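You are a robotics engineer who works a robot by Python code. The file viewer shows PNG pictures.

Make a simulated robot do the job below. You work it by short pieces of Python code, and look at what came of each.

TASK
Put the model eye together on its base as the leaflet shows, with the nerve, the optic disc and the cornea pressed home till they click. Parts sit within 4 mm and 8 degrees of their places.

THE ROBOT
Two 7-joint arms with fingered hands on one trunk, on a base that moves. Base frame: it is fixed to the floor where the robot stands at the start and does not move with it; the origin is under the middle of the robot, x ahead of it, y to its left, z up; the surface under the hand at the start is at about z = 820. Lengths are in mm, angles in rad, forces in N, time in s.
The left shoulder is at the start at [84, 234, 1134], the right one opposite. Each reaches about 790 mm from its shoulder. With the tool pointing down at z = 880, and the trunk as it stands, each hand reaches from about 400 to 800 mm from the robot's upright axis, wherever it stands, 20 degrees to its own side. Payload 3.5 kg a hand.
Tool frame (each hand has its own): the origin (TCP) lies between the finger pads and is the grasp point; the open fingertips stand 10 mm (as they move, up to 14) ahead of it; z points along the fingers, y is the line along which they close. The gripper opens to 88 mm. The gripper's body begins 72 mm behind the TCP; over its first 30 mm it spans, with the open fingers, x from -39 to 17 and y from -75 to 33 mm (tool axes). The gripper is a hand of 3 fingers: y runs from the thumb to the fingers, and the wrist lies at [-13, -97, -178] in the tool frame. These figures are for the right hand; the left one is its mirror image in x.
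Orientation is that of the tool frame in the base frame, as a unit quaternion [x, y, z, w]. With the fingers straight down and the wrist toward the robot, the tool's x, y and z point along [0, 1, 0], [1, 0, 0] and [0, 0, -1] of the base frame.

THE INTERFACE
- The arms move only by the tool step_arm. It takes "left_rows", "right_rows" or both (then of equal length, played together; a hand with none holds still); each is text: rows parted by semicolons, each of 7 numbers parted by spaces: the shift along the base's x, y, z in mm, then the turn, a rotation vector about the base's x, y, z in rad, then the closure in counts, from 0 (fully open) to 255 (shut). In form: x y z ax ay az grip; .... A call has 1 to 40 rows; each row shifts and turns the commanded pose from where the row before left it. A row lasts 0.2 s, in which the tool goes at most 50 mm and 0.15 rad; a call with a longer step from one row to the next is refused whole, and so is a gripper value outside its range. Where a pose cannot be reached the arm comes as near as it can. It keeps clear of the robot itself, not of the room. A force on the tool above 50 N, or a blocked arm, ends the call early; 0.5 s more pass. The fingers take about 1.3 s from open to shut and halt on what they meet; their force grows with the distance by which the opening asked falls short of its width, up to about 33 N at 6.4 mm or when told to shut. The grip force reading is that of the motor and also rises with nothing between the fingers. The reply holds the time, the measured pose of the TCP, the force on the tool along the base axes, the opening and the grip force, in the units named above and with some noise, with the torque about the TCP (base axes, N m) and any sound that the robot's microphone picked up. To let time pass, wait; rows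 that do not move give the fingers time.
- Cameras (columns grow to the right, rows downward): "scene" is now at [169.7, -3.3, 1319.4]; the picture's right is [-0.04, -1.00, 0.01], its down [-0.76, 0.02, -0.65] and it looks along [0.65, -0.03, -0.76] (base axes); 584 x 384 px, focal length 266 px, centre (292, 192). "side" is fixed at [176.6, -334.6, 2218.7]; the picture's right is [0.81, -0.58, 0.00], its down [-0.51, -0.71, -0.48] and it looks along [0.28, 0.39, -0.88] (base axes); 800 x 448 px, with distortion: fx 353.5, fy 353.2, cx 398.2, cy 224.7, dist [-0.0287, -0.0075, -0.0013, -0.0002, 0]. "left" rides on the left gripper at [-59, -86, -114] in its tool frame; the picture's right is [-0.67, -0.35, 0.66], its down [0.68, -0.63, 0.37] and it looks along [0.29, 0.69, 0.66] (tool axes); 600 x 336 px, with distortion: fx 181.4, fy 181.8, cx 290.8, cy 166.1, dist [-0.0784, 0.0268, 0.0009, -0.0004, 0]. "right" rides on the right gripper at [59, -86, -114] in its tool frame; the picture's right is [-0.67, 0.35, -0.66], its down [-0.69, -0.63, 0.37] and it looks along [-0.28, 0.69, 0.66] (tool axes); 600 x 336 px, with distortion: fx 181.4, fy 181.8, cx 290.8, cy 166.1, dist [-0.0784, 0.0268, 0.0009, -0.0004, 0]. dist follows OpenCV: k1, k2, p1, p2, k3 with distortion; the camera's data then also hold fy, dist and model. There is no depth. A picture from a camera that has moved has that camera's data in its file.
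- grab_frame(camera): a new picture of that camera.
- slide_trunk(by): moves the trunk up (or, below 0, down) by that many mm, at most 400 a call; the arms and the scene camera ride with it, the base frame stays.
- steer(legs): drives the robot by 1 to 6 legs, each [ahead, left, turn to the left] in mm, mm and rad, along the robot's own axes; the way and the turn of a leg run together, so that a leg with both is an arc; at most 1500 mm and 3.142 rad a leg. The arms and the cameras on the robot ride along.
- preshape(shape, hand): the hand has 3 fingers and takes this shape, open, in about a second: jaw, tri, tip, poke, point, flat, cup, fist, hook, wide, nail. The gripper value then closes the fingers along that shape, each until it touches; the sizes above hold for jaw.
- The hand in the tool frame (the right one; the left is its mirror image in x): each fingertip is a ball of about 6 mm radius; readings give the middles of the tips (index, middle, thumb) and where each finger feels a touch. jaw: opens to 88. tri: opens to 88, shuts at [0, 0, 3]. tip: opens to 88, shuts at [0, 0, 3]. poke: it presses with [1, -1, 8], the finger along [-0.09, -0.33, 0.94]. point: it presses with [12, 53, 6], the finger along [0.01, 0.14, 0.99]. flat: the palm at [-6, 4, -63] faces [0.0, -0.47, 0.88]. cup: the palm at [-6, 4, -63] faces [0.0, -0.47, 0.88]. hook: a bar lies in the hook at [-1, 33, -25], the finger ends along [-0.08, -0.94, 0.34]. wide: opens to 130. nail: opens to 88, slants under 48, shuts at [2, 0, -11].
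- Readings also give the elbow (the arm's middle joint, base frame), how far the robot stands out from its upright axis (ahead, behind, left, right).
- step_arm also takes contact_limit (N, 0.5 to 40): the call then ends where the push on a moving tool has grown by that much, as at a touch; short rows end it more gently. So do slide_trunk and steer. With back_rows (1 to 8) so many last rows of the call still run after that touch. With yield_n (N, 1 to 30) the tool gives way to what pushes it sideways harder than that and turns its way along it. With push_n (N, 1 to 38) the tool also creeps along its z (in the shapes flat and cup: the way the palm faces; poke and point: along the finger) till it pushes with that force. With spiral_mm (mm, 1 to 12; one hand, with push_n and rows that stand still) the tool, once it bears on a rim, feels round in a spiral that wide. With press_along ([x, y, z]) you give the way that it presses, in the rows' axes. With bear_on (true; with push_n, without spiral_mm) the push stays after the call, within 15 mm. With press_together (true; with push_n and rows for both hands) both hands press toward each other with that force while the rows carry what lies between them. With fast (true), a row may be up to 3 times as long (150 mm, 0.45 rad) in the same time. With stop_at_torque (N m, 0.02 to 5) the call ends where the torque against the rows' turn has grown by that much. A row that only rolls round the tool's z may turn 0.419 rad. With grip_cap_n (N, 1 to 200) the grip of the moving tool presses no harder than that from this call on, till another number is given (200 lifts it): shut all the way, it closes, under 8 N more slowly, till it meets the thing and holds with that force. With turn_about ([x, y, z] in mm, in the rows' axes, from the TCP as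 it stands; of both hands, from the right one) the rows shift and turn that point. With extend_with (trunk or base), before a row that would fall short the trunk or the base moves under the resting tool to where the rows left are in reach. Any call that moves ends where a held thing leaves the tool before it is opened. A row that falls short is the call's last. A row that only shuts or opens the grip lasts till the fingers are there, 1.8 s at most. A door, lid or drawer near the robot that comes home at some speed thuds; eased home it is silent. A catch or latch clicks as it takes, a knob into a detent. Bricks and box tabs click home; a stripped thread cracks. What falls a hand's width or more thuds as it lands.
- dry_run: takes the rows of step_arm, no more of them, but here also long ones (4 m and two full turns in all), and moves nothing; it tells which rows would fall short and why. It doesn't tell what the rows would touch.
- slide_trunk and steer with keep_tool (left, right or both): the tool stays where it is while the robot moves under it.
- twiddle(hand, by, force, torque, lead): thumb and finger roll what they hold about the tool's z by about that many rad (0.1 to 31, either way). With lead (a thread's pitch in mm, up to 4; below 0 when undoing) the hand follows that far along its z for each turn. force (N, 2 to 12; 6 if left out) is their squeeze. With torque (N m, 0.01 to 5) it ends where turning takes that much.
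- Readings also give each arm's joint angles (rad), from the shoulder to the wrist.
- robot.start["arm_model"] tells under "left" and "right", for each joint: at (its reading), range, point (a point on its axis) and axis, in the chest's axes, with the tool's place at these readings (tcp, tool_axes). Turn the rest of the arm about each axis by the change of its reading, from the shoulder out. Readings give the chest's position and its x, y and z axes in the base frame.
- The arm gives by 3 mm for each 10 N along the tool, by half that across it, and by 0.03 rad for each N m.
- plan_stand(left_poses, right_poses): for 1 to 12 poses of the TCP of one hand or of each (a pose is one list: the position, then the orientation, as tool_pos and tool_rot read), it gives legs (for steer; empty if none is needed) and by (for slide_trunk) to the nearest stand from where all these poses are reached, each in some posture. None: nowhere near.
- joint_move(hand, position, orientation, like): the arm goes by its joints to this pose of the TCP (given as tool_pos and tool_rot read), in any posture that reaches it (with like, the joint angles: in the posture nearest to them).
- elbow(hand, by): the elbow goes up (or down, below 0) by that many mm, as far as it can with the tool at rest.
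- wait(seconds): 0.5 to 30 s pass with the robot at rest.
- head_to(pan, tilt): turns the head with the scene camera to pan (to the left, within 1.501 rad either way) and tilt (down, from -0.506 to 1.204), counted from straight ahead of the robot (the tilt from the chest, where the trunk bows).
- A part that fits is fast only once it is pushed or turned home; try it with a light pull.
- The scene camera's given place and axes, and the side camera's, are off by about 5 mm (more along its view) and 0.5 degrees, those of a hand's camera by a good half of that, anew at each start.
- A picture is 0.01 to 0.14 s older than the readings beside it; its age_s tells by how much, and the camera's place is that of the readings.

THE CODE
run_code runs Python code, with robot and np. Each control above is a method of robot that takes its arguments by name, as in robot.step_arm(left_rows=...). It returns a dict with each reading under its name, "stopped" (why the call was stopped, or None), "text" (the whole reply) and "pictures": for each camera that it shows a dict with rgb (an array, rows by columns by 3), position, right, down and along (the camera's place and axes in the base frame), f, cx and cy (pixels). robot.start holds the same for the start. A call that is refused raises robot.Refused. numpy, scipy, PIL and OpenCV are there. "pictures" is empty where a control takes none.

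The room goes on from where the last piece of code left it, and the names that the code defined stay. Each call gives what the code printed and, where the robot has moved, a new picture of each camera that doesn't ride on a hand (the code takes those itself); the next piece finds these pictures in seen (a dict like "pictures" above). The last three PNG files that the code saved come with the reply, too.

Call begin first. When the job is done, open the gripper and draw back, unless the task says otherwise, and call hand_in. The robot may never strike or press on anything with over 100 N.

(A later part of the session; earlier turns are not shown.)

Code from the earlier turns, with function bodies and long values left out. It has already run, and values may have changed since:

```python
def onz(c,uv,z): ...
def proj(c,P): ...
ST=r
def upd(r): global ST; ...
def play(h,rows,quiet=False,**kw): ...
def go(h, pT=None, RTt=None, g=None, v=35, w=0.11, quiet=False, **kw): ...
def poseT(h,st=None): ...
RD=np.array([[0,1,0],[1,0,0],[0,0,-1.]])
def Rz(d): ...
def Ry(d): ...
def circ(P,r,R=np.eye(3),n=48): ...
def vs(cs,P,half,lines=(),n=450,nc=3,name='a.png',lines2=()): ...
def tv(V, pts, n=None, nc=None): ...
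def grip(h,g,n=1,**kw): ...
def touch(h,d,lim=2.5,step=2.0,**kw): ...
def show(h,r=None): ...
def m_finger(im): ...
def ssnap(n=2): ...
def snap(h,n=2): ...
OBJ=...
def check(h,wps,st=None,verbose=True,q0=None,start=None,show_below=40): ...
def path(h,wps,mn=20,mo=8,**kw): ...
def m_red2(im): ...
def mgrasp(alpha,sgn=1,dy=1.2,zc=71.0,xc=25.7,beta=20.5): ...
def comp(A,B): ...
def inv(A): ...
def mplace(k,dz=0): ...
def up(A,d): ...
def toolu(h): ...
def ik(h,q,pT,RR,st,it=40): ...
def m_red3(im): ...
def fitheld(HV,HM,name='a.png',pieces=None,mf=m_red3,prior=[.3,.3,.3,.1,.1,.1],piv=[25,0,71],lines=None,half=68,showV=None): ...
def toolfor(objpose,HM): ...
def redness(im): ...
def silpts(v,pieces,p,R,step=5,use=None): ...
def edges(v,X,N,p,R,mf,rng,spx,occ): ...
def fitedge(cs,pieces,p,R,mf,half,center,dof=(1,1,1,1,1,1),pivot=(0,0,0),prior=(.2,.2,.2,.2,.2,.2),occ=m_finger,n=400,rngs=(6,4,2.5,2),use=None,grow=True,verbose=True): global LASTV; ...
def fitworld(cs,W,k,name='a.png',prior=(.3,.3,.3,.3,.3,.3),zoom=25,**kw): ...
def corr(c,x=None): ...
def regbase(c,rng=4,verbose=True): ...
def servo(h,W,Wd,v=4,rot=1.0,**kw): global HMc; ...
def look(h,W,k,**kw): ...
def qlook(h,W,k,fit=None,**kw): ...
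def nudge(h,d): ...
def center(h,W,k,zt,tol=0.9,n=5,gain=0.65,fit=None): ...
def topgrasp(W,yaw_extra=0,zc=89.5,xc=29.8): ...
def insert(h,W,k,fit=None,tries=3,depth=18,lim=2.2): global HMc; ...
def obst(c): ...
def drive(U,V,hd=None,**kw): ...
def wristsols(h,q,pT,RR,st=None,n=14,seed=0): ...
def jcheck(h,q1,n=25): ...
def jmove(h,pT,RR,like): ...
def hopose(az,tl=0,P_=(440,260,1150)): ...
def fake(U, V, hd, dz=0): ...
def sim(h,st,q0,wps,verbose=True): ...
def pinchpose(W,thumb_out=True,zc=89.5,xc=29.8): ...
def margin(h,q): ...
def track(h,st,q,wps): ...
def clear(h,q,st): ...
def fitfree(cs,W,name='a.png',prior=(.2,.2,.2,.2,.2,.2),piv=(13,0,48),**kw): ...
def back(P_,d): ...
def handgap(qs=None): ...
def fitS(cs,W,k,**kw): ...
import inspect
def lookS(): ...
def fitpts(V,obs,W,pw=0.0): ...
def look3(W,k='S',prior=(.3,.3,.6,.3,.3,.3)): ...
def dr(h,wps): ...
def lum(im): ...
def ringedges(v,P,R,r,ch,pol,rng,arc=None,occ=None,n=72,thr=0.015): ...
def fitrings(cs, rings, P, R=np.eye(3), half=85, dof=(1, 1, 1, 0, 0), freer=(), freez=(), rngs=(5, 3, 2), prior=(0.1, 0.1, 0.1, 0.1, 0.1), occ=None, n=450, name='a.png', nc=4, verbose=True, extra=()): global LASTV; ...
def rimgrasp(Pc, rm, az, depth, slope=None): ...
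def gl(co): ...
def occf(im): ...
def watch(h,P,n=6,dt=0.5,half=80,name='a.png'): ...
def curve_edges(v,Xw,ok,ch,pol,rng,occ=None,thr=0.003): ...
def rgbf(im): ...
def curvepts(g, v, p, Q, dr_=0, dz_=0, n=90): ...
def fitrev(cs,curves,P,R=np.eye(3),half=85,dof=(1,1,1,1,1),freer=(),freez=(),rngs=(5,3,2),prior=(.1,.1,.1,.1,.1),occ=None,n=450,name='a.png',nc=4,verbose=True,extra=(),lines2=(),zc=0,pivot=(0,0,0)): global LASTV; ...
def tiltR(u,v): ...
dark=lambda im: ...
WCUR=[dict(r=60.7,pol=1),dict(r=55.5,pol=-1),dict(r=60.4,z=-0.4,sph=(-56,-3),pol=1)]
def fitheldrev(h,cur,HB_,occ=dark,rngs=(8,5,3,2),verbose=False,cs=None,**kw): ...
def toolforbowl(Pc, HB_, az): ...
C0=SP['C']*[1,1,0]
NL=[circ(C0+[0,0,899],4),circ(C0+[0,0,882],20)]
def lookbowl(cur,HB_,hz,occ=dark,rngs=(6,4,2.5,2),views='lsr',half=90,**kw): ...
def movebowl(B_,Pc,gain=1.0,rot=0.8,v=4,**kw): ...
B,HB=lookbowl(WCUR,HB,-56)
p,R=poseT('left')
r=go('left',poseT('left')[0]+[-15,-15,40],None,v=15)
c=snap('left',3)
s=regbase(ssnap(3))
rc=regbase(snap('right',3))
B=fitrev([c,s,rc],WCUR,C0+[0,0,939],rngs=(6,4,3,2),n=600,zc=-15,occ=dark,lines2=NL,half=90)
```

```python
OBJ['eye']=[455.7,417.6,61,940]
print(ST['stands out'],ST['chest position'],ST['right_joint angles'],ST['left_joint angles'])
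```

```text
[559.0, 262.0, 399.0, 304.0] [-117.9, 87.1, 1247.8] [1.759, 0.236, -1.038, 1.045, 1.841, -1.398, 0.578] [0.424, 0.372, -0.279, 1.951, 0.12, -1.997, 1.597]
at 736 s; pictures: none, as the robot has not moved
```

```python
q0=ST['right_joint angles']
SKIP={'brown','eye','nerve'}
for Vr,dz in [(200,0),(200,-60),(200,-110),(240,-60)]:
    st=fake(23,Vr,0,dz); print('---',Vr,dz)
    for yaw in (10,30):
        sim('right',st,q0,[(np.array([620,120,1150.]),Rz(yaw)@RD),(np.array([728,68,1000.]),Rz(yaw)@RD),(np.array([728,68,868.]),Rz(yaw)@RD)])
    sim('right',st,q0,[(np.array([456,418,1050.]),Rz(45)@RD),(np.array([456,418,932.]),Rz(45)@RD)])
SKIP=set()
```

```text
--- 200 0
[ 620.  120. 1150.] ik 0.002 {} elb [ 350. -134. 1302.] q [ 1.59  0.76 -1.23  1.43  1.6  -1.45  1.32]
[ 728.   68. 1000.] ik 0.001 {} elb [ 364.  -52. 1213.] q [ 1.4   0.4  -1.18  0.57  1.49 -0.98  0.59]
[728.  68. 868.] ik 0.097 {'leaflet': (-20, 'fore'), 'gland': (25, 'cam')} elb [ 346.   -5. 1152.] q [ 1.29  0.2  -1.55  0.24  1.75 -0.56  0.33]
[ 620.  120. 1150.] ik 0.002 {} elb [ 348. -145. 1279.] q [ 1.5   0.77 -1.08  1.38  1.7  -1.35  0.81]
[ 728.   68. 1000.] ik 0.009 {} elb [ 365.  -19. 1217.] q [ 1.43  0.29 -0.98  0.24  1.78 -1.   -0.17]
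[728.  68. 868.] ik 0.142 {'leaflet': (-18, 'fore'), 'gland': (11, 'cam')} elb [ 348.  -19. 1152.] q [ 1.28  0.25 -1.56  0.24  2.24 -0.58 -0.38]
[ 456.  418. 1050.] ik 0.000 {} elb [ 354.   57. 1246.] q [ 1.62  0.09 -1.32  1.31  1.38 -1.24  1.22]
[456. 418. 932.] ik 0.000 {'mE': (29, 'finger'), 'mN': (17, 'finger'), 'mW': (24, 'finger'), 'mS': (28, 'finger')} elb [ 338.   67. 1177.] q [ 1.42 -0.01 -1.46  1.16  1.14 -1.04  1.18]
--- 200 -60
[ 620.  120. 1150.] ik 0.002 {} elb [ 358. -136. 1272.] q [ 1.75  0.82 -1.19  1.45  1.74 -1.57  1.34]
[ 728.   68. 1000.] ik 0.000 {} elb [ 378.  -90. 1181.] q [ 1.51  0.57 -1.17  0.85  1.51 -1.15  0.79]
[728.  68. 868.] ik 0.002 {'leaflet': (-37, 'fore'), 'gland': (37, 'cam'), 'ftable': (38, 'finger')} elb [ 371.  -52. 1115.] q [ 1.35  0.39 -1.21  0.57  1.39 -0.85  0.6 ]
[ 620.  120. 1150.] ik 0.002 {} elb [ 359. -146. 1249.] q [ 1.65  0.82 -1.04  1.4   1.82 -1.49  0.86]
[ 728.   68. 1000.] ik 0.000 {'leaflet': (36, 'fore')} elb [ 378.  -83. 1169.] q [ 1.47  0.53 -0.99  0.7   1.7  -1.16  0.19]
[728.  68. 868.] ik 0.006 {'leaflet': (-32, 'fore'), 'gland': (20, 'cam'), 'ftable': (38, 'finger')} elb [ 372.  -13. 1120.] q [ 1.38  0.26 -0.97  0.19  1.75 -0.87 -0.28]
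[ 456.  418. 1050.] ik 0.000 {} elb [ 370.   54. 1224.] q [ 1.78  0.16 -1.26  1.38  1.52 -1.35  1.28]
[456. 418. 932.] ik 0.000 {'leaflet': (28, 'fore'), 'mE': (29, 'finger'), 'mN': (17, 'finger'), 'mW': (24, 'finger'), 'mS': (28, 'finger')} elb [ 365.   58. 1153.] q [ 1.58  0.08 -1.4   1.33  1.25 -1.18  1.29]
--- 200 -110
[ 620.  120. 1150.] ik 0.002 {'leaflet': (34, 'upper')} elb [ 368. -136. 1248.] q [ 1.89  0.86 -1.16  1.45  1.86 -1.68  1.37]
[ 728.   68. 1000.] ik 0.000 {'leaflet': (22, 'fore')} elb [ 392. -113. 1154.] q [ 1.61  0.69 -1.15  1.02  1.56 -1.29  0.91]
[728.  68. 868.] ik 0.002 {'leaflet': (-32, 'fore'), 'gland': (37, 'cam'), 'ftable': (38, 'finger')} elb [ 388. -103. 1088.] q [ 1.42  0.59 -1.22  0.94  1.35 -1.02  0.87]
[ 620.  120. 1150.] ik 0.002 {'leaflet': (33, 'upper')} elb [ 371. -146. 1224.] q [ 1.79  0.87 -1.02  1.41  1.93 -1.6   0.92]
[ 728.   68. 1000.] ik 0.000 {'leaflet': (8, 'fore')} elb [ 392. -111. 1138.] q [ 1.55  0.66 -0.98  0.9   1.72 -1.28  0.36]
[728.  68. 868.] ik 0.002 {'leaflet': (-36, 'fore'), 'gland': (21, 'cam'), 'ftable': (38, 'finger')} elb [ 385.  -99. 1072.] q [ 1.37  0.55 -1.02  0.81  1.57 -1.01  0.21]
[ 456.  418. 1050.] ik 0.000 {'leaflet': (34, 'upper')} elb [ 385.   54. 1205.] q [ 1.93  0.2  -1.21  1.42  1.64 -1.44  1.33]
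[456. 418. 932.] ik 0.000 {'leaflet': (9, 'fore'), 'mE': (29, 'finger'), 'mN': (17, 'finger'), 'mW': (24, 'finger'), 'mS': (28, 'finger')} elb [ 388.   54. 1134.] q [ 1.73  0.14 -1.36  1.44  1.35 -1.29  1.37]
--- 240 -60
[ 620.  120. 1150.] ik 0.002 {} elb [ 346. -125. 1268.] q [ 1.7   0.91 -1.16  1.5   1.75 -1.56  1.28]
[ 728.   68. 1000.] ik 0.000 {} elb [ 371.  -77. 1178.] q [ 1.47  0.65 -1.14  0.89  1.53 -1.15  0.72]
[728.  68. 868.] ik 0.002 {'leaflet': (-38, 'fore'), 'gland': (37, 'cam'), 'ftable': (38, 'finger')} elb [ 367.  -42. 1113.] q [ 1.31  0.48 -1.18  0.63  1.41 -0.85  0.55]
[ 620.  120. 1150.] ik 0.002 {} elb [ 347. -133. 1245.] q [ 1.6   0.91 -1.01  1.43  1.85 -1.49  0.8 ]
[ 728.   68. 1000.] ik 0.000 {'leaflet': (34, 'fore')} elb [ 373.  -66. 1167.] q [ 1.43  0.6  -0.96  0.72  1.73 -1.17  0.13]
[728.  68. 868.] ik 0.002 {'leaflet': (-35, 'fore'), 'gland': (20, 'cam'), 'ftable': (38, 'finger')} elb [ 372.   -2. 1117.] q [ 1.34  0.34 -0.9   0.25  1.74 -0.91 -0.32]
[ 456.  418. 1050.] ik 0.000 {} elb [ 380.   54. 1223.] q [ 1.74  0.29 -1.26  1.55  1.51 -1.37  1.32]
[456. 418. 932.] ik 0.000 {'leaflet': (22, 'fore'), 'mE': (29, 'finger'), 'mN': (17, 'finger'), 'mW': (24, 'finger'), 'mS': (28, 'finger')} elb [ 375.   57. 1149.] q [ 1.53  0.21 -1.39  1.5   1.22 -1.22  1.32]
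at 736 s; pictures: none, as the robot has not moved
```

```python
path('right',[(np.array([320,20,1290.]),Rz(45)@RD)],mn=50)
path('left',[(np.array([400,300,1120.]),Rz(10)@Ry(-15)@RD)],mn=40)
grip('left',160)
q0=ST['left_joint angles']
def rimgrasp(Pc,rm,az,depth,pitch):
    R=Rz(az)@Ry(-pitch)@RD
    mid=np.array(Pc,float)+Rz(az)@[-np.sqrt(rm**2-depth**2),0,-depth]
    return mid-R@[0,0,2.5],R
SKIP={'brown'}
for Vr,dz in [(200,-60),(150,-60),(150,-100)]:
    st=fake(23,Vr,0,dz); print('---',Vr,dz)
    for az in (-45,-60):
        G=rimgrasp([728,68,872],53,az,6,12)
        sim('left',st,q0,[(np.array([600,300,1100.]),Rz(-20)@Ry(-12)@RD),up(G,120),G])
SKIP=set()
```

```text
right T [ 318.49   19.   1290.8 ] F [ 0.39 -0.62 -0.8 ] open 32.6 gf 0.0 elb [ 172. -313. 1367.]  
left T [ 400.46  297.26 1119.6 ] F [ 0.34 -0.11  0.2 ] open 23.8 gf 0.0 elb [ 107.  360. 1035.]  
--- 200 -60
[ 600.  300. 1100.] ik 0.000 {} elb [ 331.  458. 1030.] q [ 1.    0.24 -0.1   1.77  1.1  -2.12  0.92]
[690. 106. 988.] ik 0.000 {} elb [ 356.  347. 1114.] q [ 1.37 -0.02 -0.29  0.63  0.98 -1.09  0.01]
[690. 106. 868.] ik 0.053 {'gland': (34, 'cam'), 'ftable': (36, 'finger')} elb [ 347.  327. 1108.] q [ 1.42 -0.03 -1.21  0.25  1.88 -0.53 -0.38]
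[ 600.  300. 1100.] ik 0.000 {} elb [ 331.  458. 1030.] q [ 1.    0.24 -0.1   1.77  1.1  -2.12  0.92]
[701. 114. 988.] ik 0.072 {} elb [ 376.  370. 1182.] q [ 1.65  0.2  -1.57  0.47  2.56 -0.74 -0.59]
[701. 114. 868.] ik 0.171 {} elb [ 365.  372. 1119.] q [ 1.46  0.14 -1.6   0.47  2.53 -0.49 -0.8 ]
--- 150 -60
[ 600.  300. 1100.] ik 0.000 {} elb [ 324.  435. 1026.] q [ 0.96  0.31 -0.01  1.8   1.19 -2.14  0.85]
[690. 106. 988.] ik 0.002 {'mS': (38, 'upper')} elb [ 354.  331. 1083.] q [ 1.24  0.06 -0.22  0.84  1.   -1.24  0.02]
[690. 106. 868.] ik 0.002 {'gland': (31, 'cam'), 'ftable': (34, 'finger')} elb [ 343.  314. 1069.] q [ 1.2  -0.01 -0.24  0.49  1.   -0.85 -0.35]
[ 600.  300. 1100.] ik 0.000 {} elb [ 324.  435. 1026.] q [ 0.96  0.31 -0.01  1.8   1.19 -2.14  0.85]
[701. 114. 988.] ik 0.001 {'mS': (39, 'upper')} elb [ 370.  314. 1152.] q [ 1.47  0.06 -0.06  0.33  1.27 -1.21 -0.57]
[701. 114. 868.] ik 0.094 {'ftable': (39, 'finger')} elb [ 362.  323. 1111.] q [ 1.42  0.13 -1.42  0.27  2.6  -0.73 -0.95]
--- 150 -100
[ 600.  300. 1100.] ik 0.000 {'iris': (38, 'upper'), 'mN': (33, 'finger'), 'mS': (0, 'upper'), 'eye': (22, 'upper')} elb [ 353.  417. 1003.] q [ 1.08  0.28  0.07  1.83  1.31 -2.38  0.98]
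[690. 106. 988.] ik 0.000 {'mS': (3, 'upper'), 'eye': (26, 'upper')} elb [ 367.  330. 1040.] q [ 1.28  0.06 -0.16  1.    0.99 -1.42  0.14]
[690. 106. 868.] ik 0.002 {'gland': (31, 'cam'), 'mE': (35, 'fore'), 'ftable': (34, 'finger')} elb [ 347.  329. 1000.] q [ 1.14  0.02 -0.22  0.83  0.91 -1.09 -0.1 ]
[ 600.  300. 1100.] ik 0.000 {'iris': (38, 'upper'), 'mN': (33, 'finger'), 'mS': (0, 'upper'), 'eye': (22, 'upper')} elb [ 353.  417. 1003.] q [ 1.08  0.28  0.07  1.83  1.31 -2.38  0.98]
[701. 114. 988.] ik 0.001 {'mS': (4, 'upper'), 'eye': (26, 'upper')} elb [ 381.  325. 1081.] q [ 1.41  0.07 -0.02  0.68  1.21 -1.43 -0.3 ]
[701. 114. 868.] ik 0.002 {'ftable': (34, 'finger')} elb [ 374.  314. 1068.] q [ 1.38  0.02 -0.01  0.34  1.19 -1.09 -0.7 ]
at 741 s; pictures: scene, side
```

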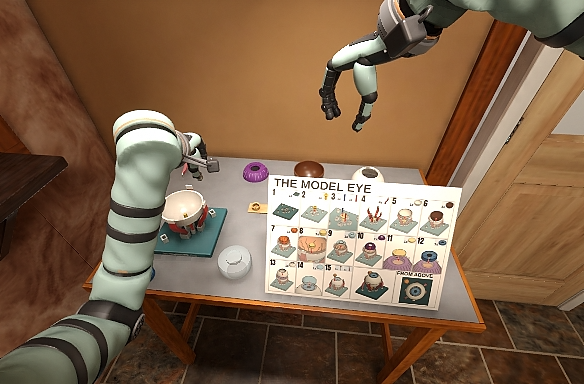

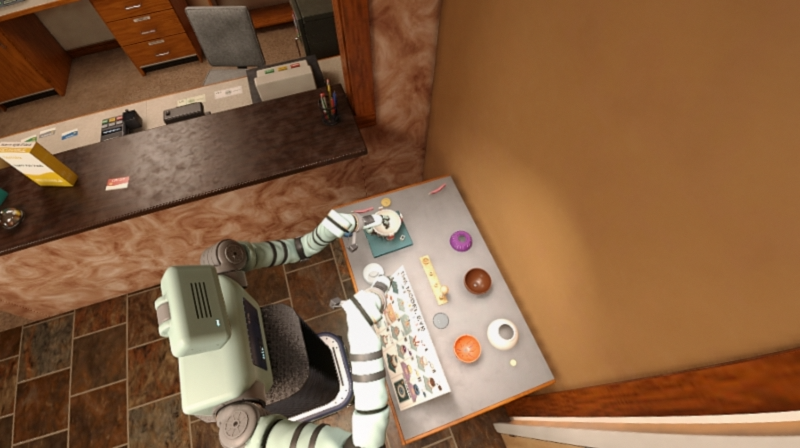

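```python
drive(20,130)
r=upd(robot.elbow(hand='left',by=80)); show('left')
BV2=[]
for P,yaw,pt in [((600,270,1060),-10,12),((640,220,1010),-35,12),((660,170,990),-45,12)]:
    wp=[(np.array(P,float),Rz(yaw)@Ry(-pt)@RD)]
    if dr('left',wp):
        path('left',wp,mn=40,mo=25); upd(robot.wait(seconds=0.5)); BV2.append(snap('left',3))
V=vs(BV2,[728,68,855],80,n=500,nc=4)
V2=vs(BV2,[742,265,840],70,n=500,nc=4,name='b.png')
```

```text
robot [ 22.09 131.07   0.41]  
left T [ 552.41  386.28 1119.2 ] F [-0.37  0.2   0.4 ] open 32.7 gf 0.1 elb [ 256.  557. 1114.]  
every row is in reach
left T [ 601.5  269.8 1060. ] F [0.47 0.87 0.3 ] open 32.7 gf 0.0 elb [ 295.  498. 1100.]  
every row is in reach
left T [ 640.2   219.07 1011.3 ] F [-0.57 -0.9   0.7 ] open 32.7 gf 0.0 elb [ 309.  471. 1110.]  
every row is in reach
left T [658.16 170.77 990.4 ] F [ 0.62  0.39 -1.2 ] open 32.7 gf 0.1 elb [ 331.  426. 1115.]
at 751 s; pictures: scene, side, a.png, b.png
```

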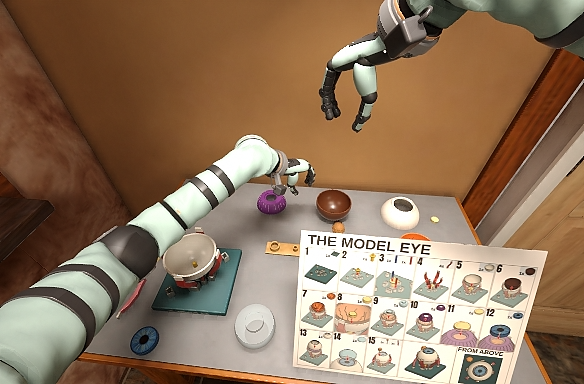

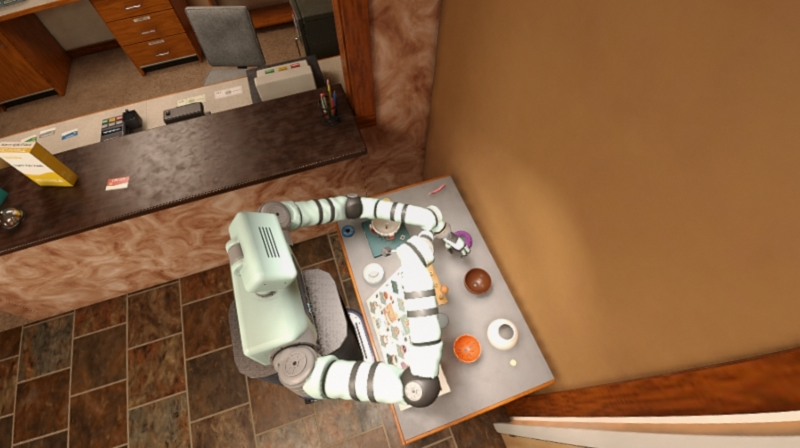

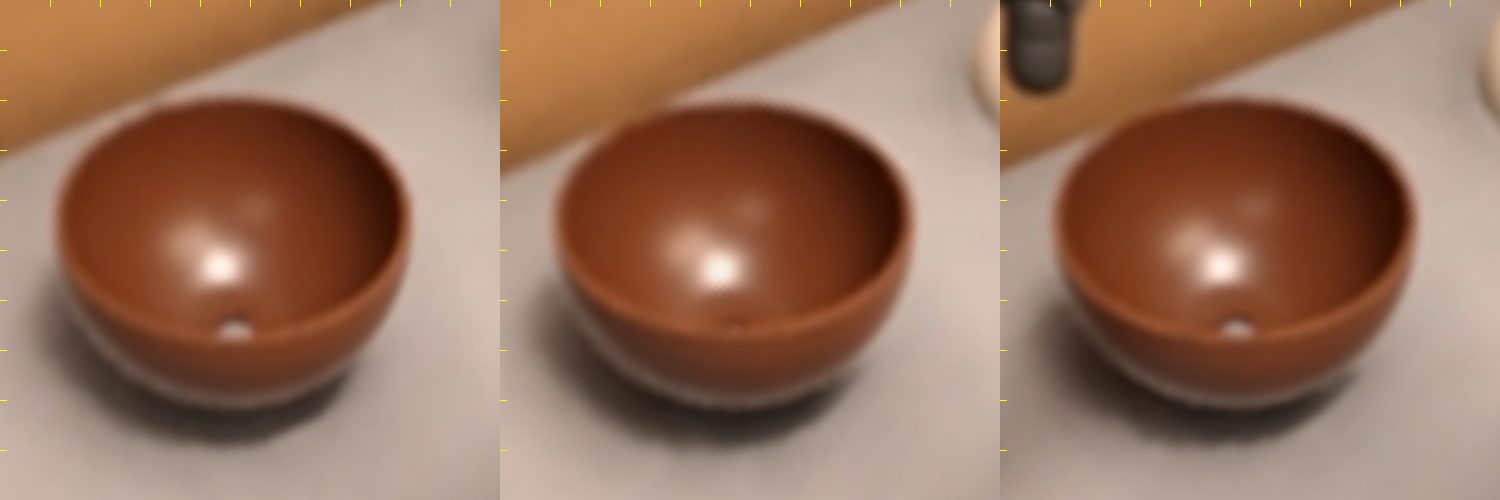

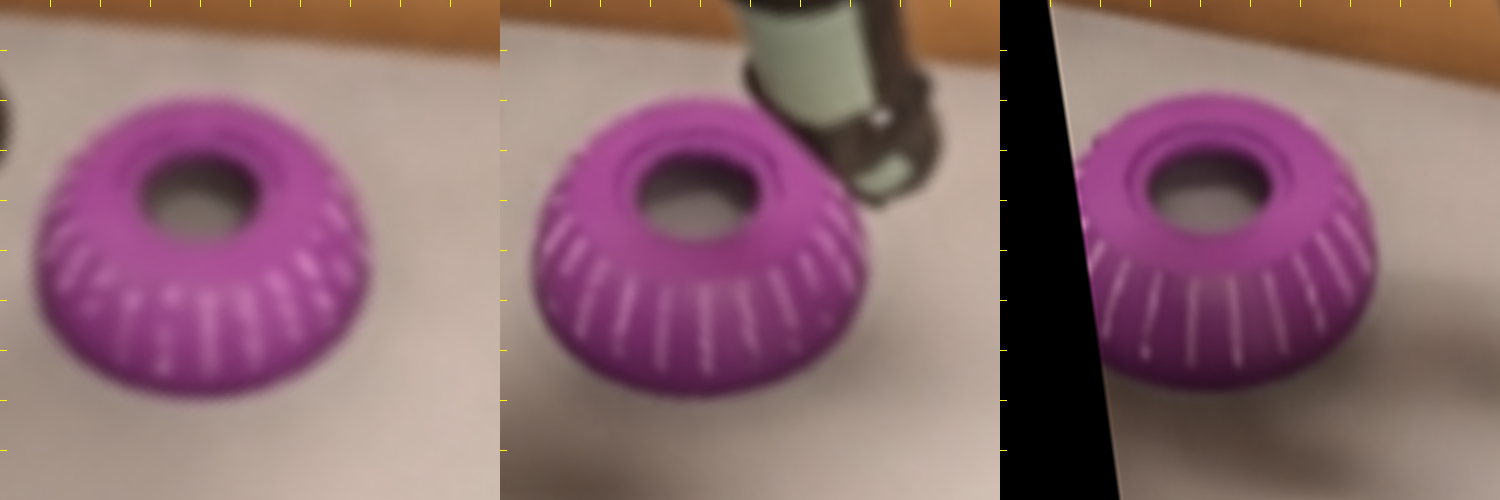

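```python
s=ssnap(3)
def gch(im): return -np.asarray(im,np.float32)[...,1]/255.
def rch(im): return np.asarray(im,np.float32)[...,0]/255.
BCUR=[dict(r=55,ch=gch,pol=1,arc=(-1,0.15)),dict(r=52,ch=rch,pol=-1),dict(r=55,ch=rch,pol=1,arc=(0.55,1)),dict(r=55,z=0,sph=(-35,-3),ch=gch,pol=1)]
Bb=fitrev(BV2+[s],BCUR,[731,72,870],dof=(1,1,1,0,0),freer=(0,1,2,3),rngs=(7,5,3,2),zc=-15,half=80)
print([onz(corr(v),u,821) for v,u in []])
print(tv(V,[(234,329),None,(1237,328)]), [onz(v,np.array(u),822) for v,u in [(V[0],(234,329)),(V[2],(237,328))]])
```

```text
fit [727.11  74.13 878.95] axis deg [0. 0.] r [np.float64(52.0), np.float64(51.2), np.float64(55.5), np.float64(56.6)] z [np.float64(0.0), np.float64(0.0), np.float64(0.0), np.float64(0.0)] med px 0.27 n [188, 181, 185, 50]
[]
[711.24  85.07 843.66   0.24] [array([726.62,  75.17, 822.  ]), array([726.8 ,  74.14, 822.  ])]
at 751 s; pictures: a.png
```

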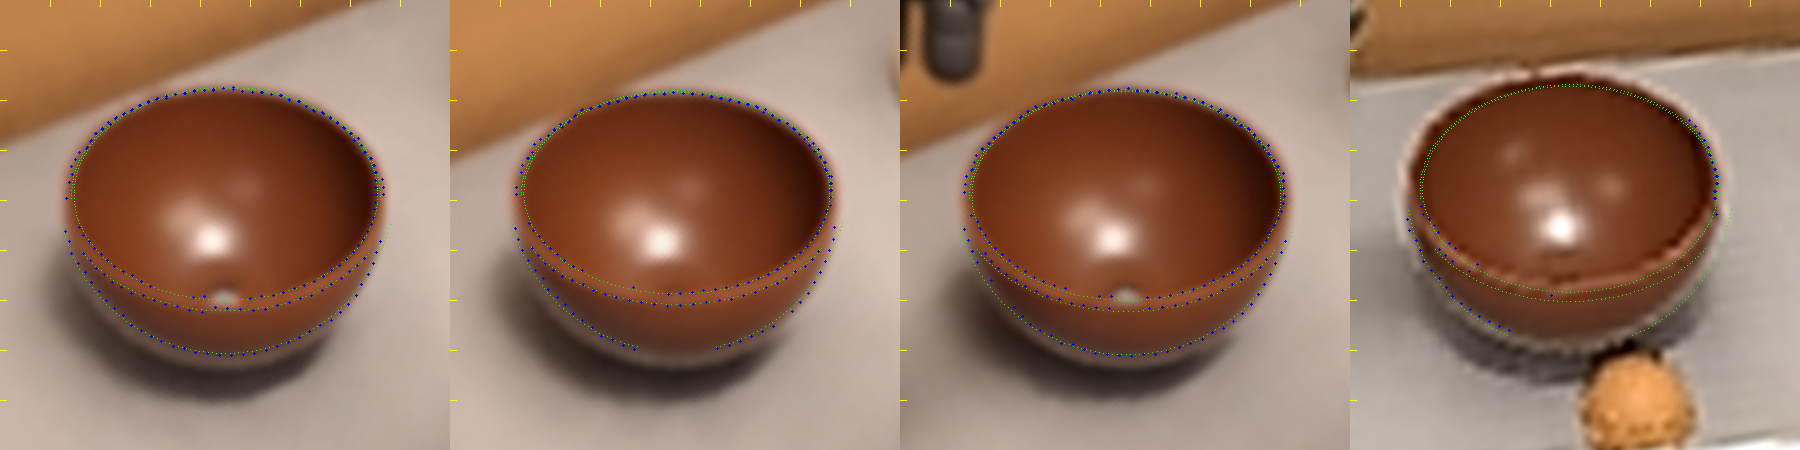

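```python
OBJ['brown']=[727,74.3,56,880]
BRB=np.array([727,74.3,879.])
G=rimgrasp(BRB,53.4,-48,7,12); print(G[0])
SKIP={'brown'}
dr('left',[back(G,50),G]); check('left',[back(G,50),G])
for dz in (-30,-50):
    sim('left',fake(22,131,0.4,dz),ST['left_joint angles'],[back(G,50),G])
print(ST['chest position'])
```

```text
[691.23 114.03 874.45]
left hand would fall short: row 2 (row 2: the arm is stretched; short by 37.0 mm and 0.0 rad; the last pose is in reach with the trunk moved by -150.0 mm; with extend_with the robot looks for a place from which the rows are in reach)
[684. 122. 923.] ik 0.001 {} elb [ 342.  335. 1134.] q [ 1.16  0.12 -0.62  0.54  1.41 -0.81 -0.4 ]
[691. 114. 874.] ik 0.072 {} elb [ 344.  310. 1148.] q [ 1.3   0.1  -1.56  0.31  2.53 -0.47 -0.83]
[684. 122. 923.] ik 0.000 {} elb [ 345.  345. 1106.] q [ 1.18  0.18 -0.62  0.65  1.38 -0.88 -0.29]
[691. 114. 874.] ik 0.034 {} elb [ 345.  303. 1123.] q [ 1.3   0.08 -1.05  0.27  1.99 -0.63 -0.69]
[684. 122. 923.] ik 0.000 {} elb [ 350.  359. 1085.] q [ 1.19  0.23 -0.63  0.77  1.35 -0.94 -0.16]
[691. 114. 874.] ik 0.002 {} elb [ 349.  314. 1094.] q [ 1.25  0.09 -0.57  0.4   1.44 -0.78 -0.51]
[52.7, 124.0, 1249.0]
at 751 s; pictures: scene, side
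```

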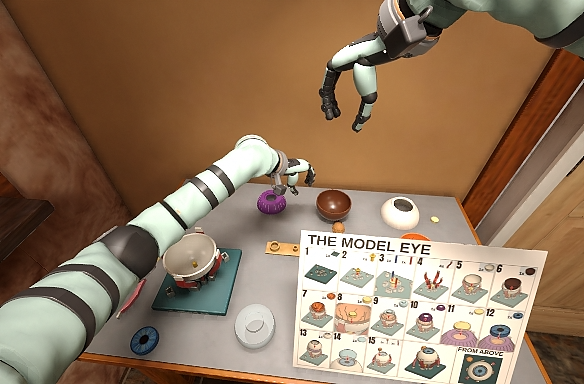

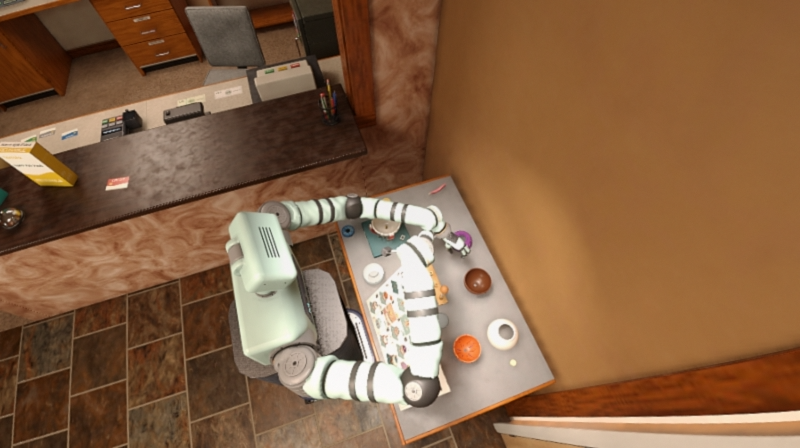

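```python
o=sim('left',fake(22,131,0.4,-80),ST['left_joint angles'],[poseT('left'),back(G,50),G])
print([{k:v for k,v in b.items() if k in('mS','mE','mN','mW','eye','leaflet')} for e,b,q in o])
path('left',[(poseT('left')[0]+[0,0,30],poseT('left')[1])])
r=upd(robot.slide_trunk(by=-80,keep_tool='left')); show('left'); print(ST['chest position'],poseT('right')[0])
dr('left',[back(G,50),G]); check('left',[back(G,50),G],show_below=60)
```

```text
[659. 170. 988.] ik 0.002 {'mE': (32, 'fore'), 'mS': (25, 'fore')} elb [ 355.  438. 1062.] q [ 1.16  0.49 -0.6   1.3   1.37 -1.24  0.28]
[684. 122. 923.] ik 0.000 {} elb [ 360.  376. 1055.] q [ 1.21  0.29 -0.63  0.94  1.33 -1.03 -0.01]
[691. 114. 874.] ik 0.000 {} elb [ 357.  350. 1048.] q [ 1.2   0.2  -0.63  0.73  1.33 -0.9  -0.2 ]
[{'leaflet': (75, 'cam'), 'mE': (32, 'fore'), 'mN': (71, 'fore'), 'mW': (79, 'fore'), 'mS': (25, 'fore'), 'eye': (43, 'fore')}, {'leaflet': (88, 'cam'), 'mE': (64, 'fore'), 'mN': (107, 'fore'), 'mW': (96, 'upper'), 'mS': (52, 'upper'), 'eye': (73, 'upper')}, {'leaflet': (93, 'fore'), 'mE': (49, 'fore'), 'mN': (107, 'fore'), 'mW': (118, 'upper'), 'mS': (57, 'upper'), 'eye': (69, 'fore')}]
left T [ 657.95  170.09 1019.9 ] F [-0.5   0.27  0.7 ] open 32.7 gf 0.0 elb [ 334.  430. 1126.]  
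left T [ 657.79  170.25 1021.6 ] F [-0.81  0.28 -0.9 ] open 32.7 gf 0.0 elb [ 367.  450. 1079.]  
[72.8, 119.9, 1167.3] [ 471.23  105.33 1209.5 ]
every row is in reach
[684. 122. 923.] ik 0.000 {'mE': (57, 'fore'), 'mS': (45, 'upper')} elb [ 366.  389. 1049.] q [ 1.19  0.31 -0.66  1.02  1.31 -1.05  0.07]
[691. 114. 874.] ik 0.000 {'gland': (46, 'cam'), 'mE': (39, 'fore'), 'mS': (43, 'upper'), 'eye': (57, 'fore'), 'ftable': (40, 'finger')} elb [ 361.  366. 1039.] q [ 1.18  0.23 -0.66  0.84  1.3  -0.92 -0.1 ]
at 753 s; pictures: scene, side
```

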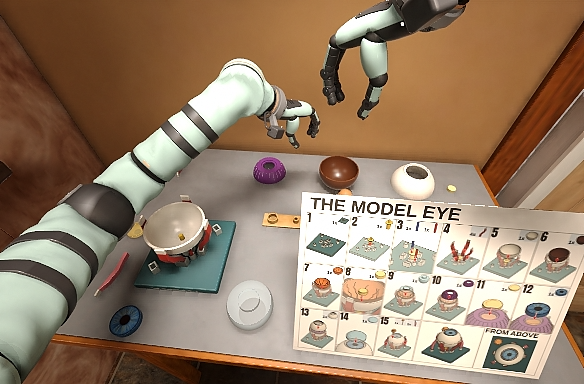

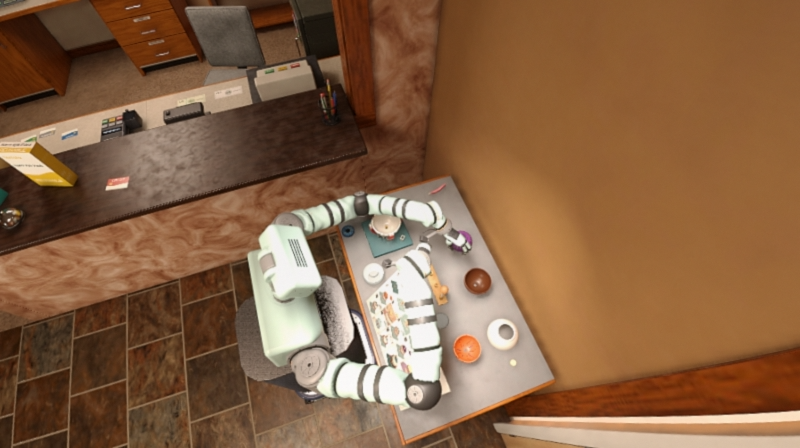

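```python
r=upd(robot.elbow(hand='left',by=45)); show('left')
path('left',[back(G,45)],mn=40,mo=25,v=20)
upd(robot.wait(seconds=0.5)); c=snap('left',3); s=ssnap(3)
def satb(im): a=np.asarray(im,np.float32); return (a[...,0]-a[...,2])/(a.sum(2)+30)*2
BCUR=[dict(r=55.3,ch=rgbf,pol=0,arc=(-0.3,0.3)),dict(r=51.4,ch=rch,pol=-1),dict(r=55.3,ch=rch,pol=1,arc=(0.55,1)),dict(r=55.3,z=-3,sph=(-35,-6),ch=satb,pol=1)]
Bb=fitrev(BV2+[c],BCUR,BRB,dof=(1,1,1,0,0),freer=(0,1,2,3),freez=(3,),rngs=(4,3,2),zc=-15,half=80)
```

```text
left T [ 657.98  169.26 1020.6 ] F [-0.36 -0.21 -0.2 ] open 32.7 gf 0.0 elb [ 371.  472. 1123.]  
left T [685.79 121.89 916.7 ] F [-1.02 -0.09 -0.1 ] open 32.7 gf 0.1 elb [ 375.  402. 1081.]  
fit [722.95  76.97 884.12] axis deg [0. 0.] r [np.float64(52.4), np.float64(50.1), np.float64(54.7), np.float64(52.4)] z [np.float64(0.0), np.float64(0.0), np.float64(0.0), np.float64(-5.1)] med px 0.27 n [153, 147, 148, 109]
at 756 s; pictures: scene, side, a.png
```

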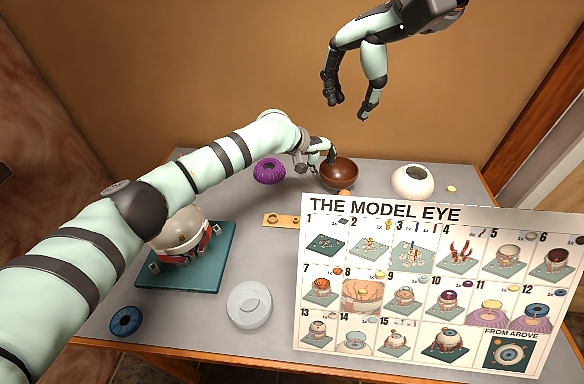

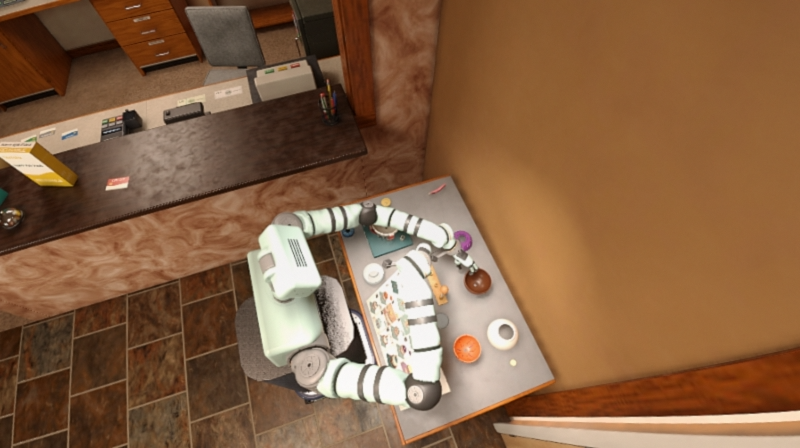

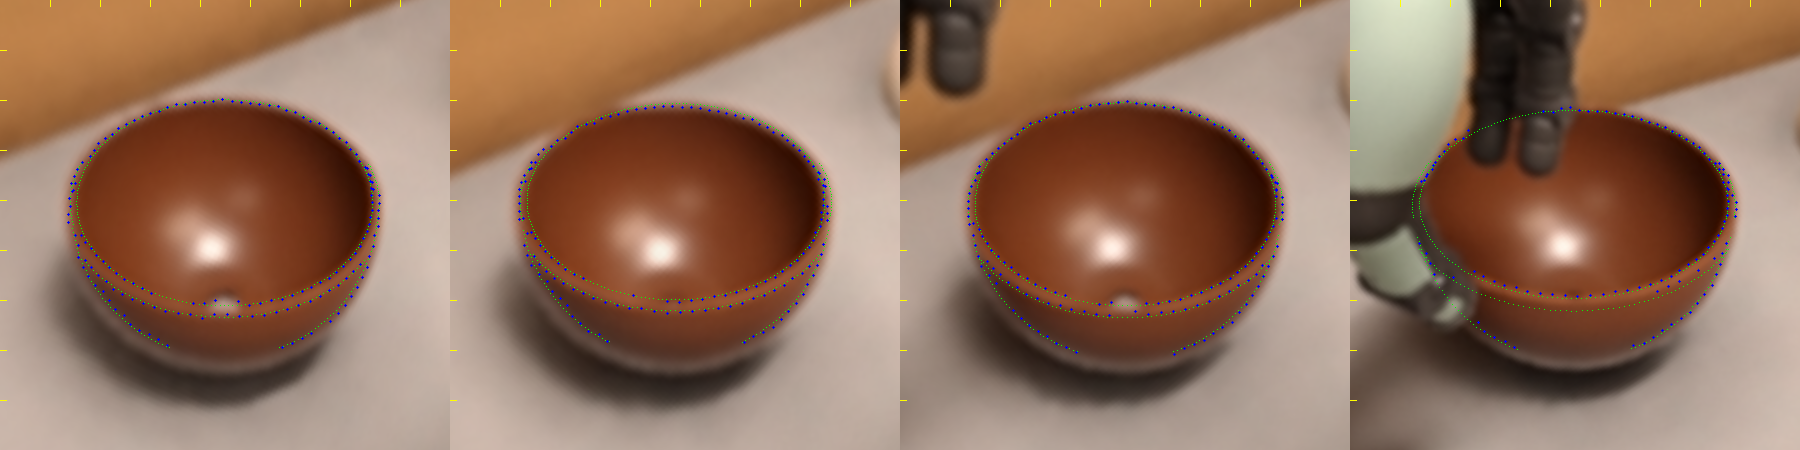

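```python
def sees(c_,P,r=60):
    cc=corr(c_); d=np.array(P)-cc['position']
    if d@cc['along']<0.35*np.linalg.norm(d): return False
    u=proj(cc,circ(np.array(P,float),r)); H,W_=cc['rgb'].shape[:2]
    return (u[:,0]>0).all() and (u[:,0]<W_).all() and (u[:,1]>0).all() and (u[:,1]<H).all()
ALLV=[]
for nm in ('BV','NV','LOWV','MV','RV','WV'):
    L_=globals()[nm]; L_=list(L_.values()) if isinstance(L_,dict) else L_
    for i,c_ in enumerate(L_):
        if isinstance(c_,dict) and 'rgb' in c_:
            ALLV.append(c_)
            if sees(c_,BRB):
                d=corr(c_)['position']-BRB; print(len(ALLV)-1,nm,i,c_.get('hand'),'dist',round(np.linalg.norm(d)),'az',round(np.degrees(np.arctan2(d[1],d[0]))),'el',round(np.degrees(np.arcsin(d[2]/np.linalg.norm(d)))))
for c_ in BV2+[c]:
    d=corr(c_)['position']-BRB; print('dist',round(np.linalg.norm(d)),'az',round(np.degrees(np.arctan2(d[1],d[0]))),'el',round(np.degrees(np.arcsin(d[2]/np.linalg.norm(d)))))
sel=[c_ for c_ in ALLV if sees(c_,BRB)][:12]
V=vs(sel,BRB-[0,0,15],80,lines=[circ(BRB,55.3)],lines2=[circ(np.array([723,77,884.]),54.7)],n=400,nc=4)
```

```text
3 BV 3 left dist 510 az 133 el 18
4 BV 4 left dist 535 az 132 el 18
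9 NV 1 left dist 338 az 138 el 29
10 NV 2 left dist 439 az 137 el 18
11 NV 3 left dist 384 az 138 el 28
12 LOWV 0 left dist 393 az 146 el 12
13 LOWV 1 left dist 530 az 147 el 11
17 MV 3 left dist 464 az 114 el 15
20 RV 0 right dist 584 az -120 el 26
21 RV 1 right dist 564 az -121 el 14
22 RV 2 right dist 505 az -120 el 18
23 RV 3 right dist 471 az -108 el 17
30 WV 3 scene dist 847 az 180 el 44
dist 400 az 147 el 44
dist 348 az 143 el 41
dist 307 az 145 el 42
dist 225 az 151 el 37
at 756 s; pictures: a.png
```

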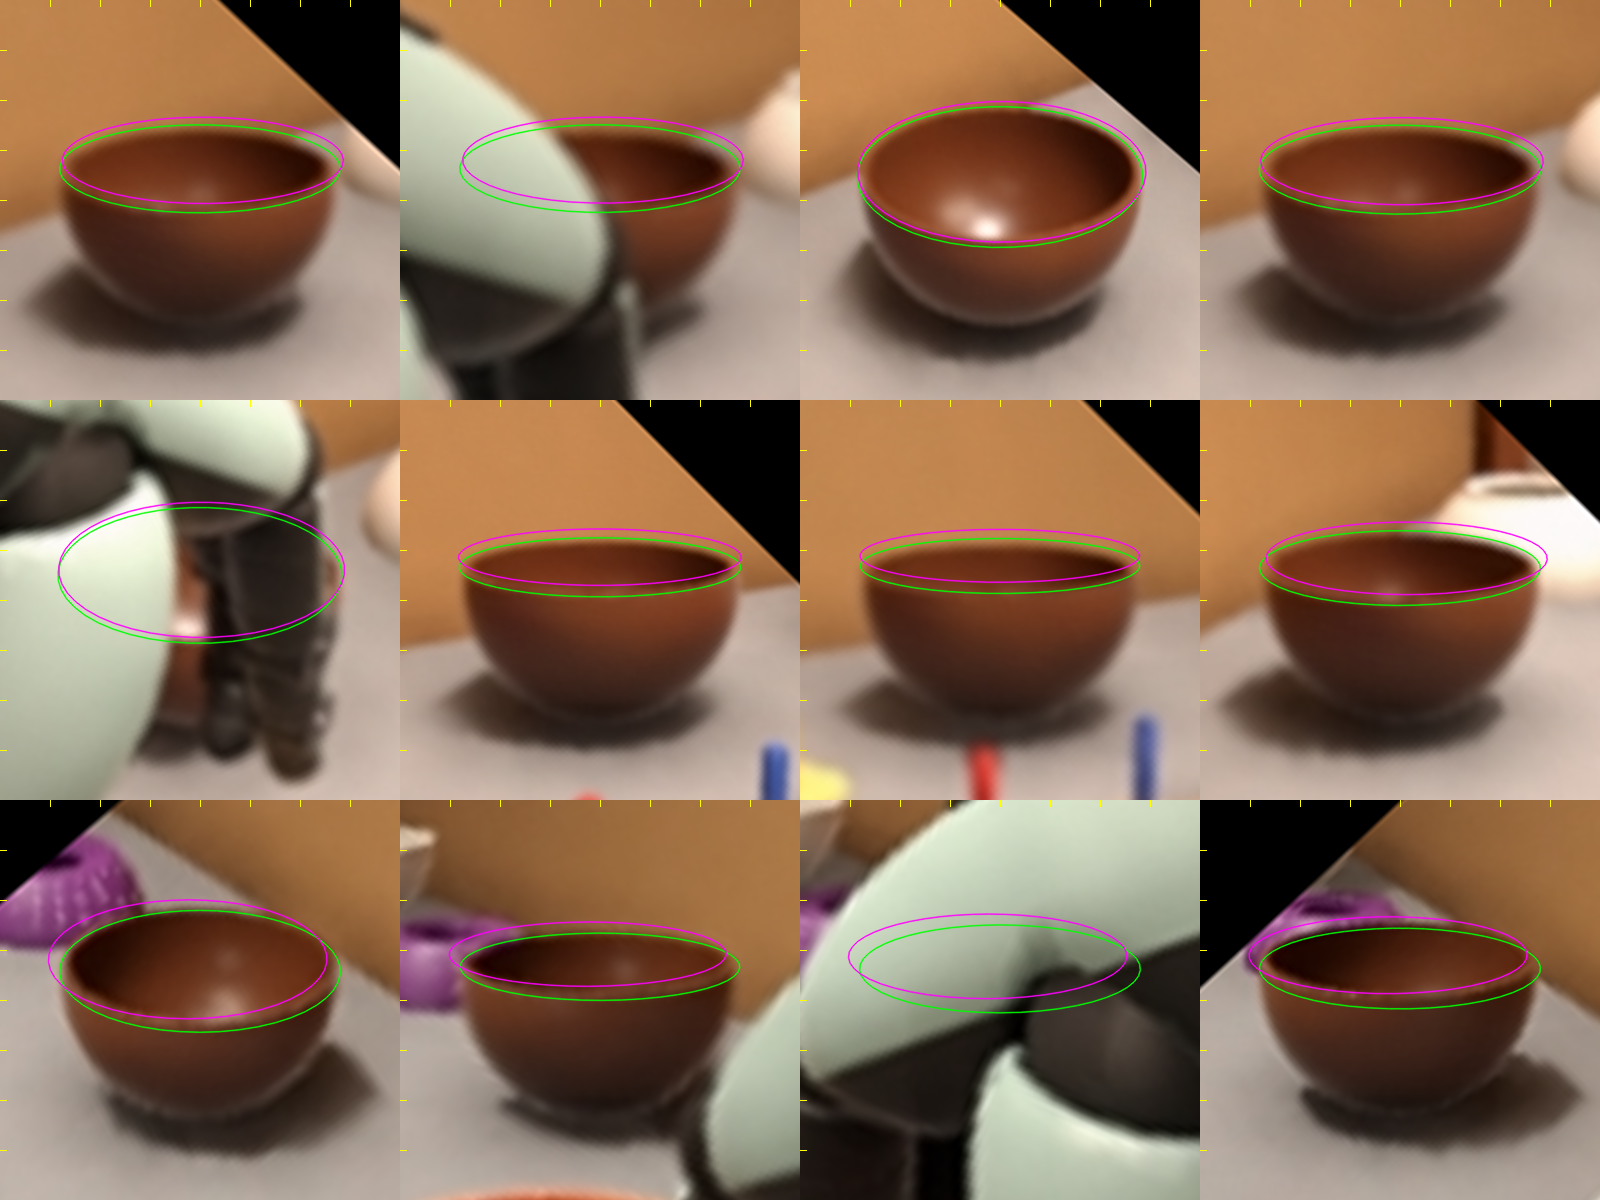

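```python
r=go('left',*back(G,12),v=10)
r=go('left',*G,v=4,contact_limit=3)
e_=G[0]-poseT('left')[0]; print(e_)
if np.linalg.norm(e_)>1.2: nudge('left',e_*0.8); print(G[0]-poseT('left')[0])
grip('left',225,n=2,grip_cap_n=200); grip('left',255,n=3); show('left'); print(ST['left_fingertips'])
T0=poseT('left')
r=go('left',T0[0]+[0,0,25],None,v=5)
upd(robot.wait(seconds=1.0)); show('left')
BCUR=[dict(r=55.0,ch=rgbf,pol=0,arc=(-1,0.3)),dict(r=51.4,ch=rch,pol=-1,arc=(0.0,1)),dict(r=55.3,ch=rch,pol=1,arc=(0.55,1)),dict(r=55.2,z=-6,sph=(-50,-6),ch=rgbf,pol=0)]
c=snap('left',3)
B=fitrev([c],BCUR,BRB+[0,0,24],rngs=(8,6,4,3,2),n=700,zc=-15,occ=m_finger,prior=(.03,)*5)
```

```text
left T [688.67 115.64 886.6 ] F [-0.81  0.28 -0.4 ] open 32.7 gf 0.0 elb [ 370.  388. 1063.]  
left T [689.68 114.69 874.5 ] F [ 0.29  0.08 -0.4 ] open 32.7 gf 0.1 elb [ 369.  382. 1063.]  
[ 1.55 -0.66 -0.05]
[-0.77 -0.2  -1.35]
left T [692.04 114.45 875.8 ] F [0.04 0.22 0.  ] open 2.9 gf 33.2 elb [ 371.  376. 1061.]  ['left_mean force: [0.23, 0.12, 0.01]', 'left_touch: [[-5.2, 2.5, 1.9], [9.0, 2.3, 0.1], [-1.3, 0.2, 1.9]]', 'right_mean force: [0.0, -0.05, 0.03]']
[[-3.6, 5.9, 3.2], [8.0, 5.7, 2.0], [-1.2, -3.1, 0.0]]
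left T [691.72 114.14 901.7 ] F [-0.11 -0.34 -1.2 ] open 2.5 gf 33.0 elb [ 376.  389. 1074.]  ['left_touch: [[-4.8, 3.6, 1.7], [8.0, 3.2, 0.6], [-1.0, 1.1, 0.4]]']
left T [691.74 114.05 901.6 ] F [-0.51 -0.05 -0.3 ] open 2.5 gf 33.1 elb [ 376.  389. 1074.]  ['left_mean force: [0.0, -0.4, -1.03]', 'left_touch: [[-5.0, 3.5, 2.3], [8.0, 2.4, 0.9], [-0.9, 0.5, 0.7]]', 'right_mean force: [-0.01, -0.21, 0.29]']
fit [721.89  84.65 906.2 ] axis deg [ 9.04 -9.95] r [np.float64(55.0), np.float64(51.4), np.float64(55.3), np.float64(55.2)] z [np.float64(0.0), np.float64(0.0), np.float64(0.0), np.float64(-6.0)] med px 0.23 n [73]
at 766 s; pictures: scene, side, a.png
```

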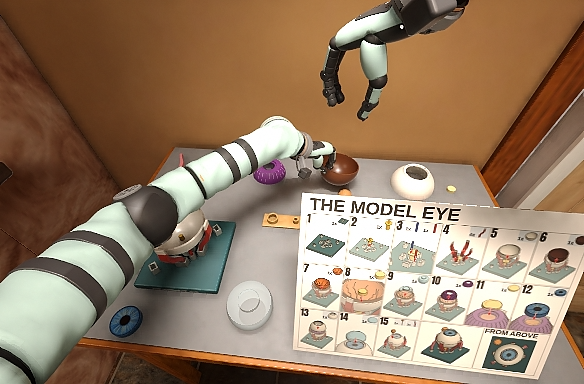

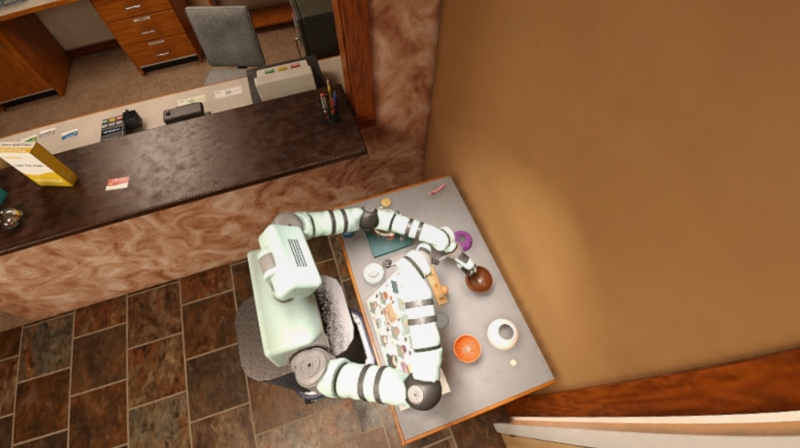

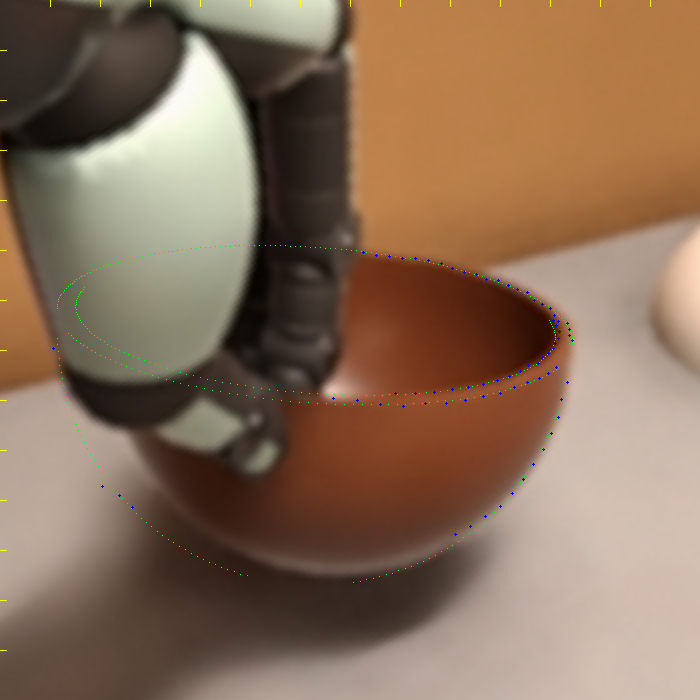

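```python
src=inspect.getsource(fitrev).replace("zc=0,pivot=(0,0,0)):","zc=0,pivot=(0,0,0),cons=None):").replace("+[x[:k]*np.array(prior)[idx],x[k:]*0.1])","+[x[:k]*np.array(prior)[idx],x[k:]*0.1]+([np.atleast_1d(cons(p,Q))] if cons else []))")
exec(src); FITREV_SRC=src
def pinchpt(h):
    t=ST.get(h+'_touch'); p,R=poseT(h)
    if not t or t[2] is None: return p+R@[0,0,2.5]
    f=[np.array(a) for a in t[:2] if a is not None]
    return p+R@((np.mean(f,0)+np.array(t[2]))/2*[0,1,1])
def fitheldrev(h,cur,HB_,occ=None,rngs=(8,5,3,2),verbose=False,cs=None,rm=None,**kw):
    cs=cs or [snap(h,1)]; T=poseT(h); X=pinchpt(h)
    cons=None if rm is None else (lambda p,Q: np.full(8,0.4*(np.linalg.norm(((X-p)@Q)[:2])-rm)))
    B_=fitrev(cs,cur,*comp(T,HB_),rngs=rngs,n=600,zc=-15,occ=occ,prior=(.03,)*5,verbose=verbose,cons=cons,**kw); H_=comp(inv(T),B_); x=(X-B_[0])@B_[1]
    print('  world',B_[0],'axis',np.degrees(B_[1][:2,2]),'| tool',H_[0],H_[1][:,2],'pinch r %.1f z %.1f'%(np.hypot(*x[:2]),x[2]),ST.get(h+'_touch'))
    return B_,H_
HB=comp(inv(poseT('left')),(np.array([728,74,893.]),tiltR(9,-10)))
for i in range(4):
    upd(robot.wait(seconds=1.2)); B,HB=fitheldrev('left',BCUR,HB,occ=m_finger,rm=53.3,rngs=(5,3,2))
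```

```text
world [731.26  74.05 896.83] axis [ 8.39 -8.41] | tool [ 2.57 53.87 16.61] [ 0.01  0.41 -0.91] pinch r 53.4 z -7.0 [[-4.2, 3.8, 2.5], [8.3, 3.6, 1.2], [-0.7, 0.9, 0.5]]
  world [730.98  74.09 897.47] axis [ 8.46 -9.  ] | tool [ 2.39 53.8  15.95] [ 0.    0.42 -0.91] pinch r 53.3 z -7.9 [[-4.5, 3.5, 1.9], [7.8, 3.1, 0.9], [-0.9, 0.8, 0.5]]
  world [730.51  74.19 897.48] axis [ 8.97 -8.14] | tool [ 2.1  53.42 15.86] [ 0.02  0.41 -0.91] pinch r 53.5 z -7.6 [[-6.2, 3.6, 1.8], [8.2, 2.9, 1.2], [-1.7, 0.0, 0.0]]
  world [730.67  73.96 897.34] axis [ 8.99 -8.09] | tool [ 2.07 53.66 16.05] [ 0.02  0.41 -0.91] pinch r 53.4 z -8.1 [[-6.1, 3.2, 1.5], [7.5, 2.7, 1.1], [-2.3, 0.5, 1.6]]
at 771 s; pictures: scene, side, a.png
```

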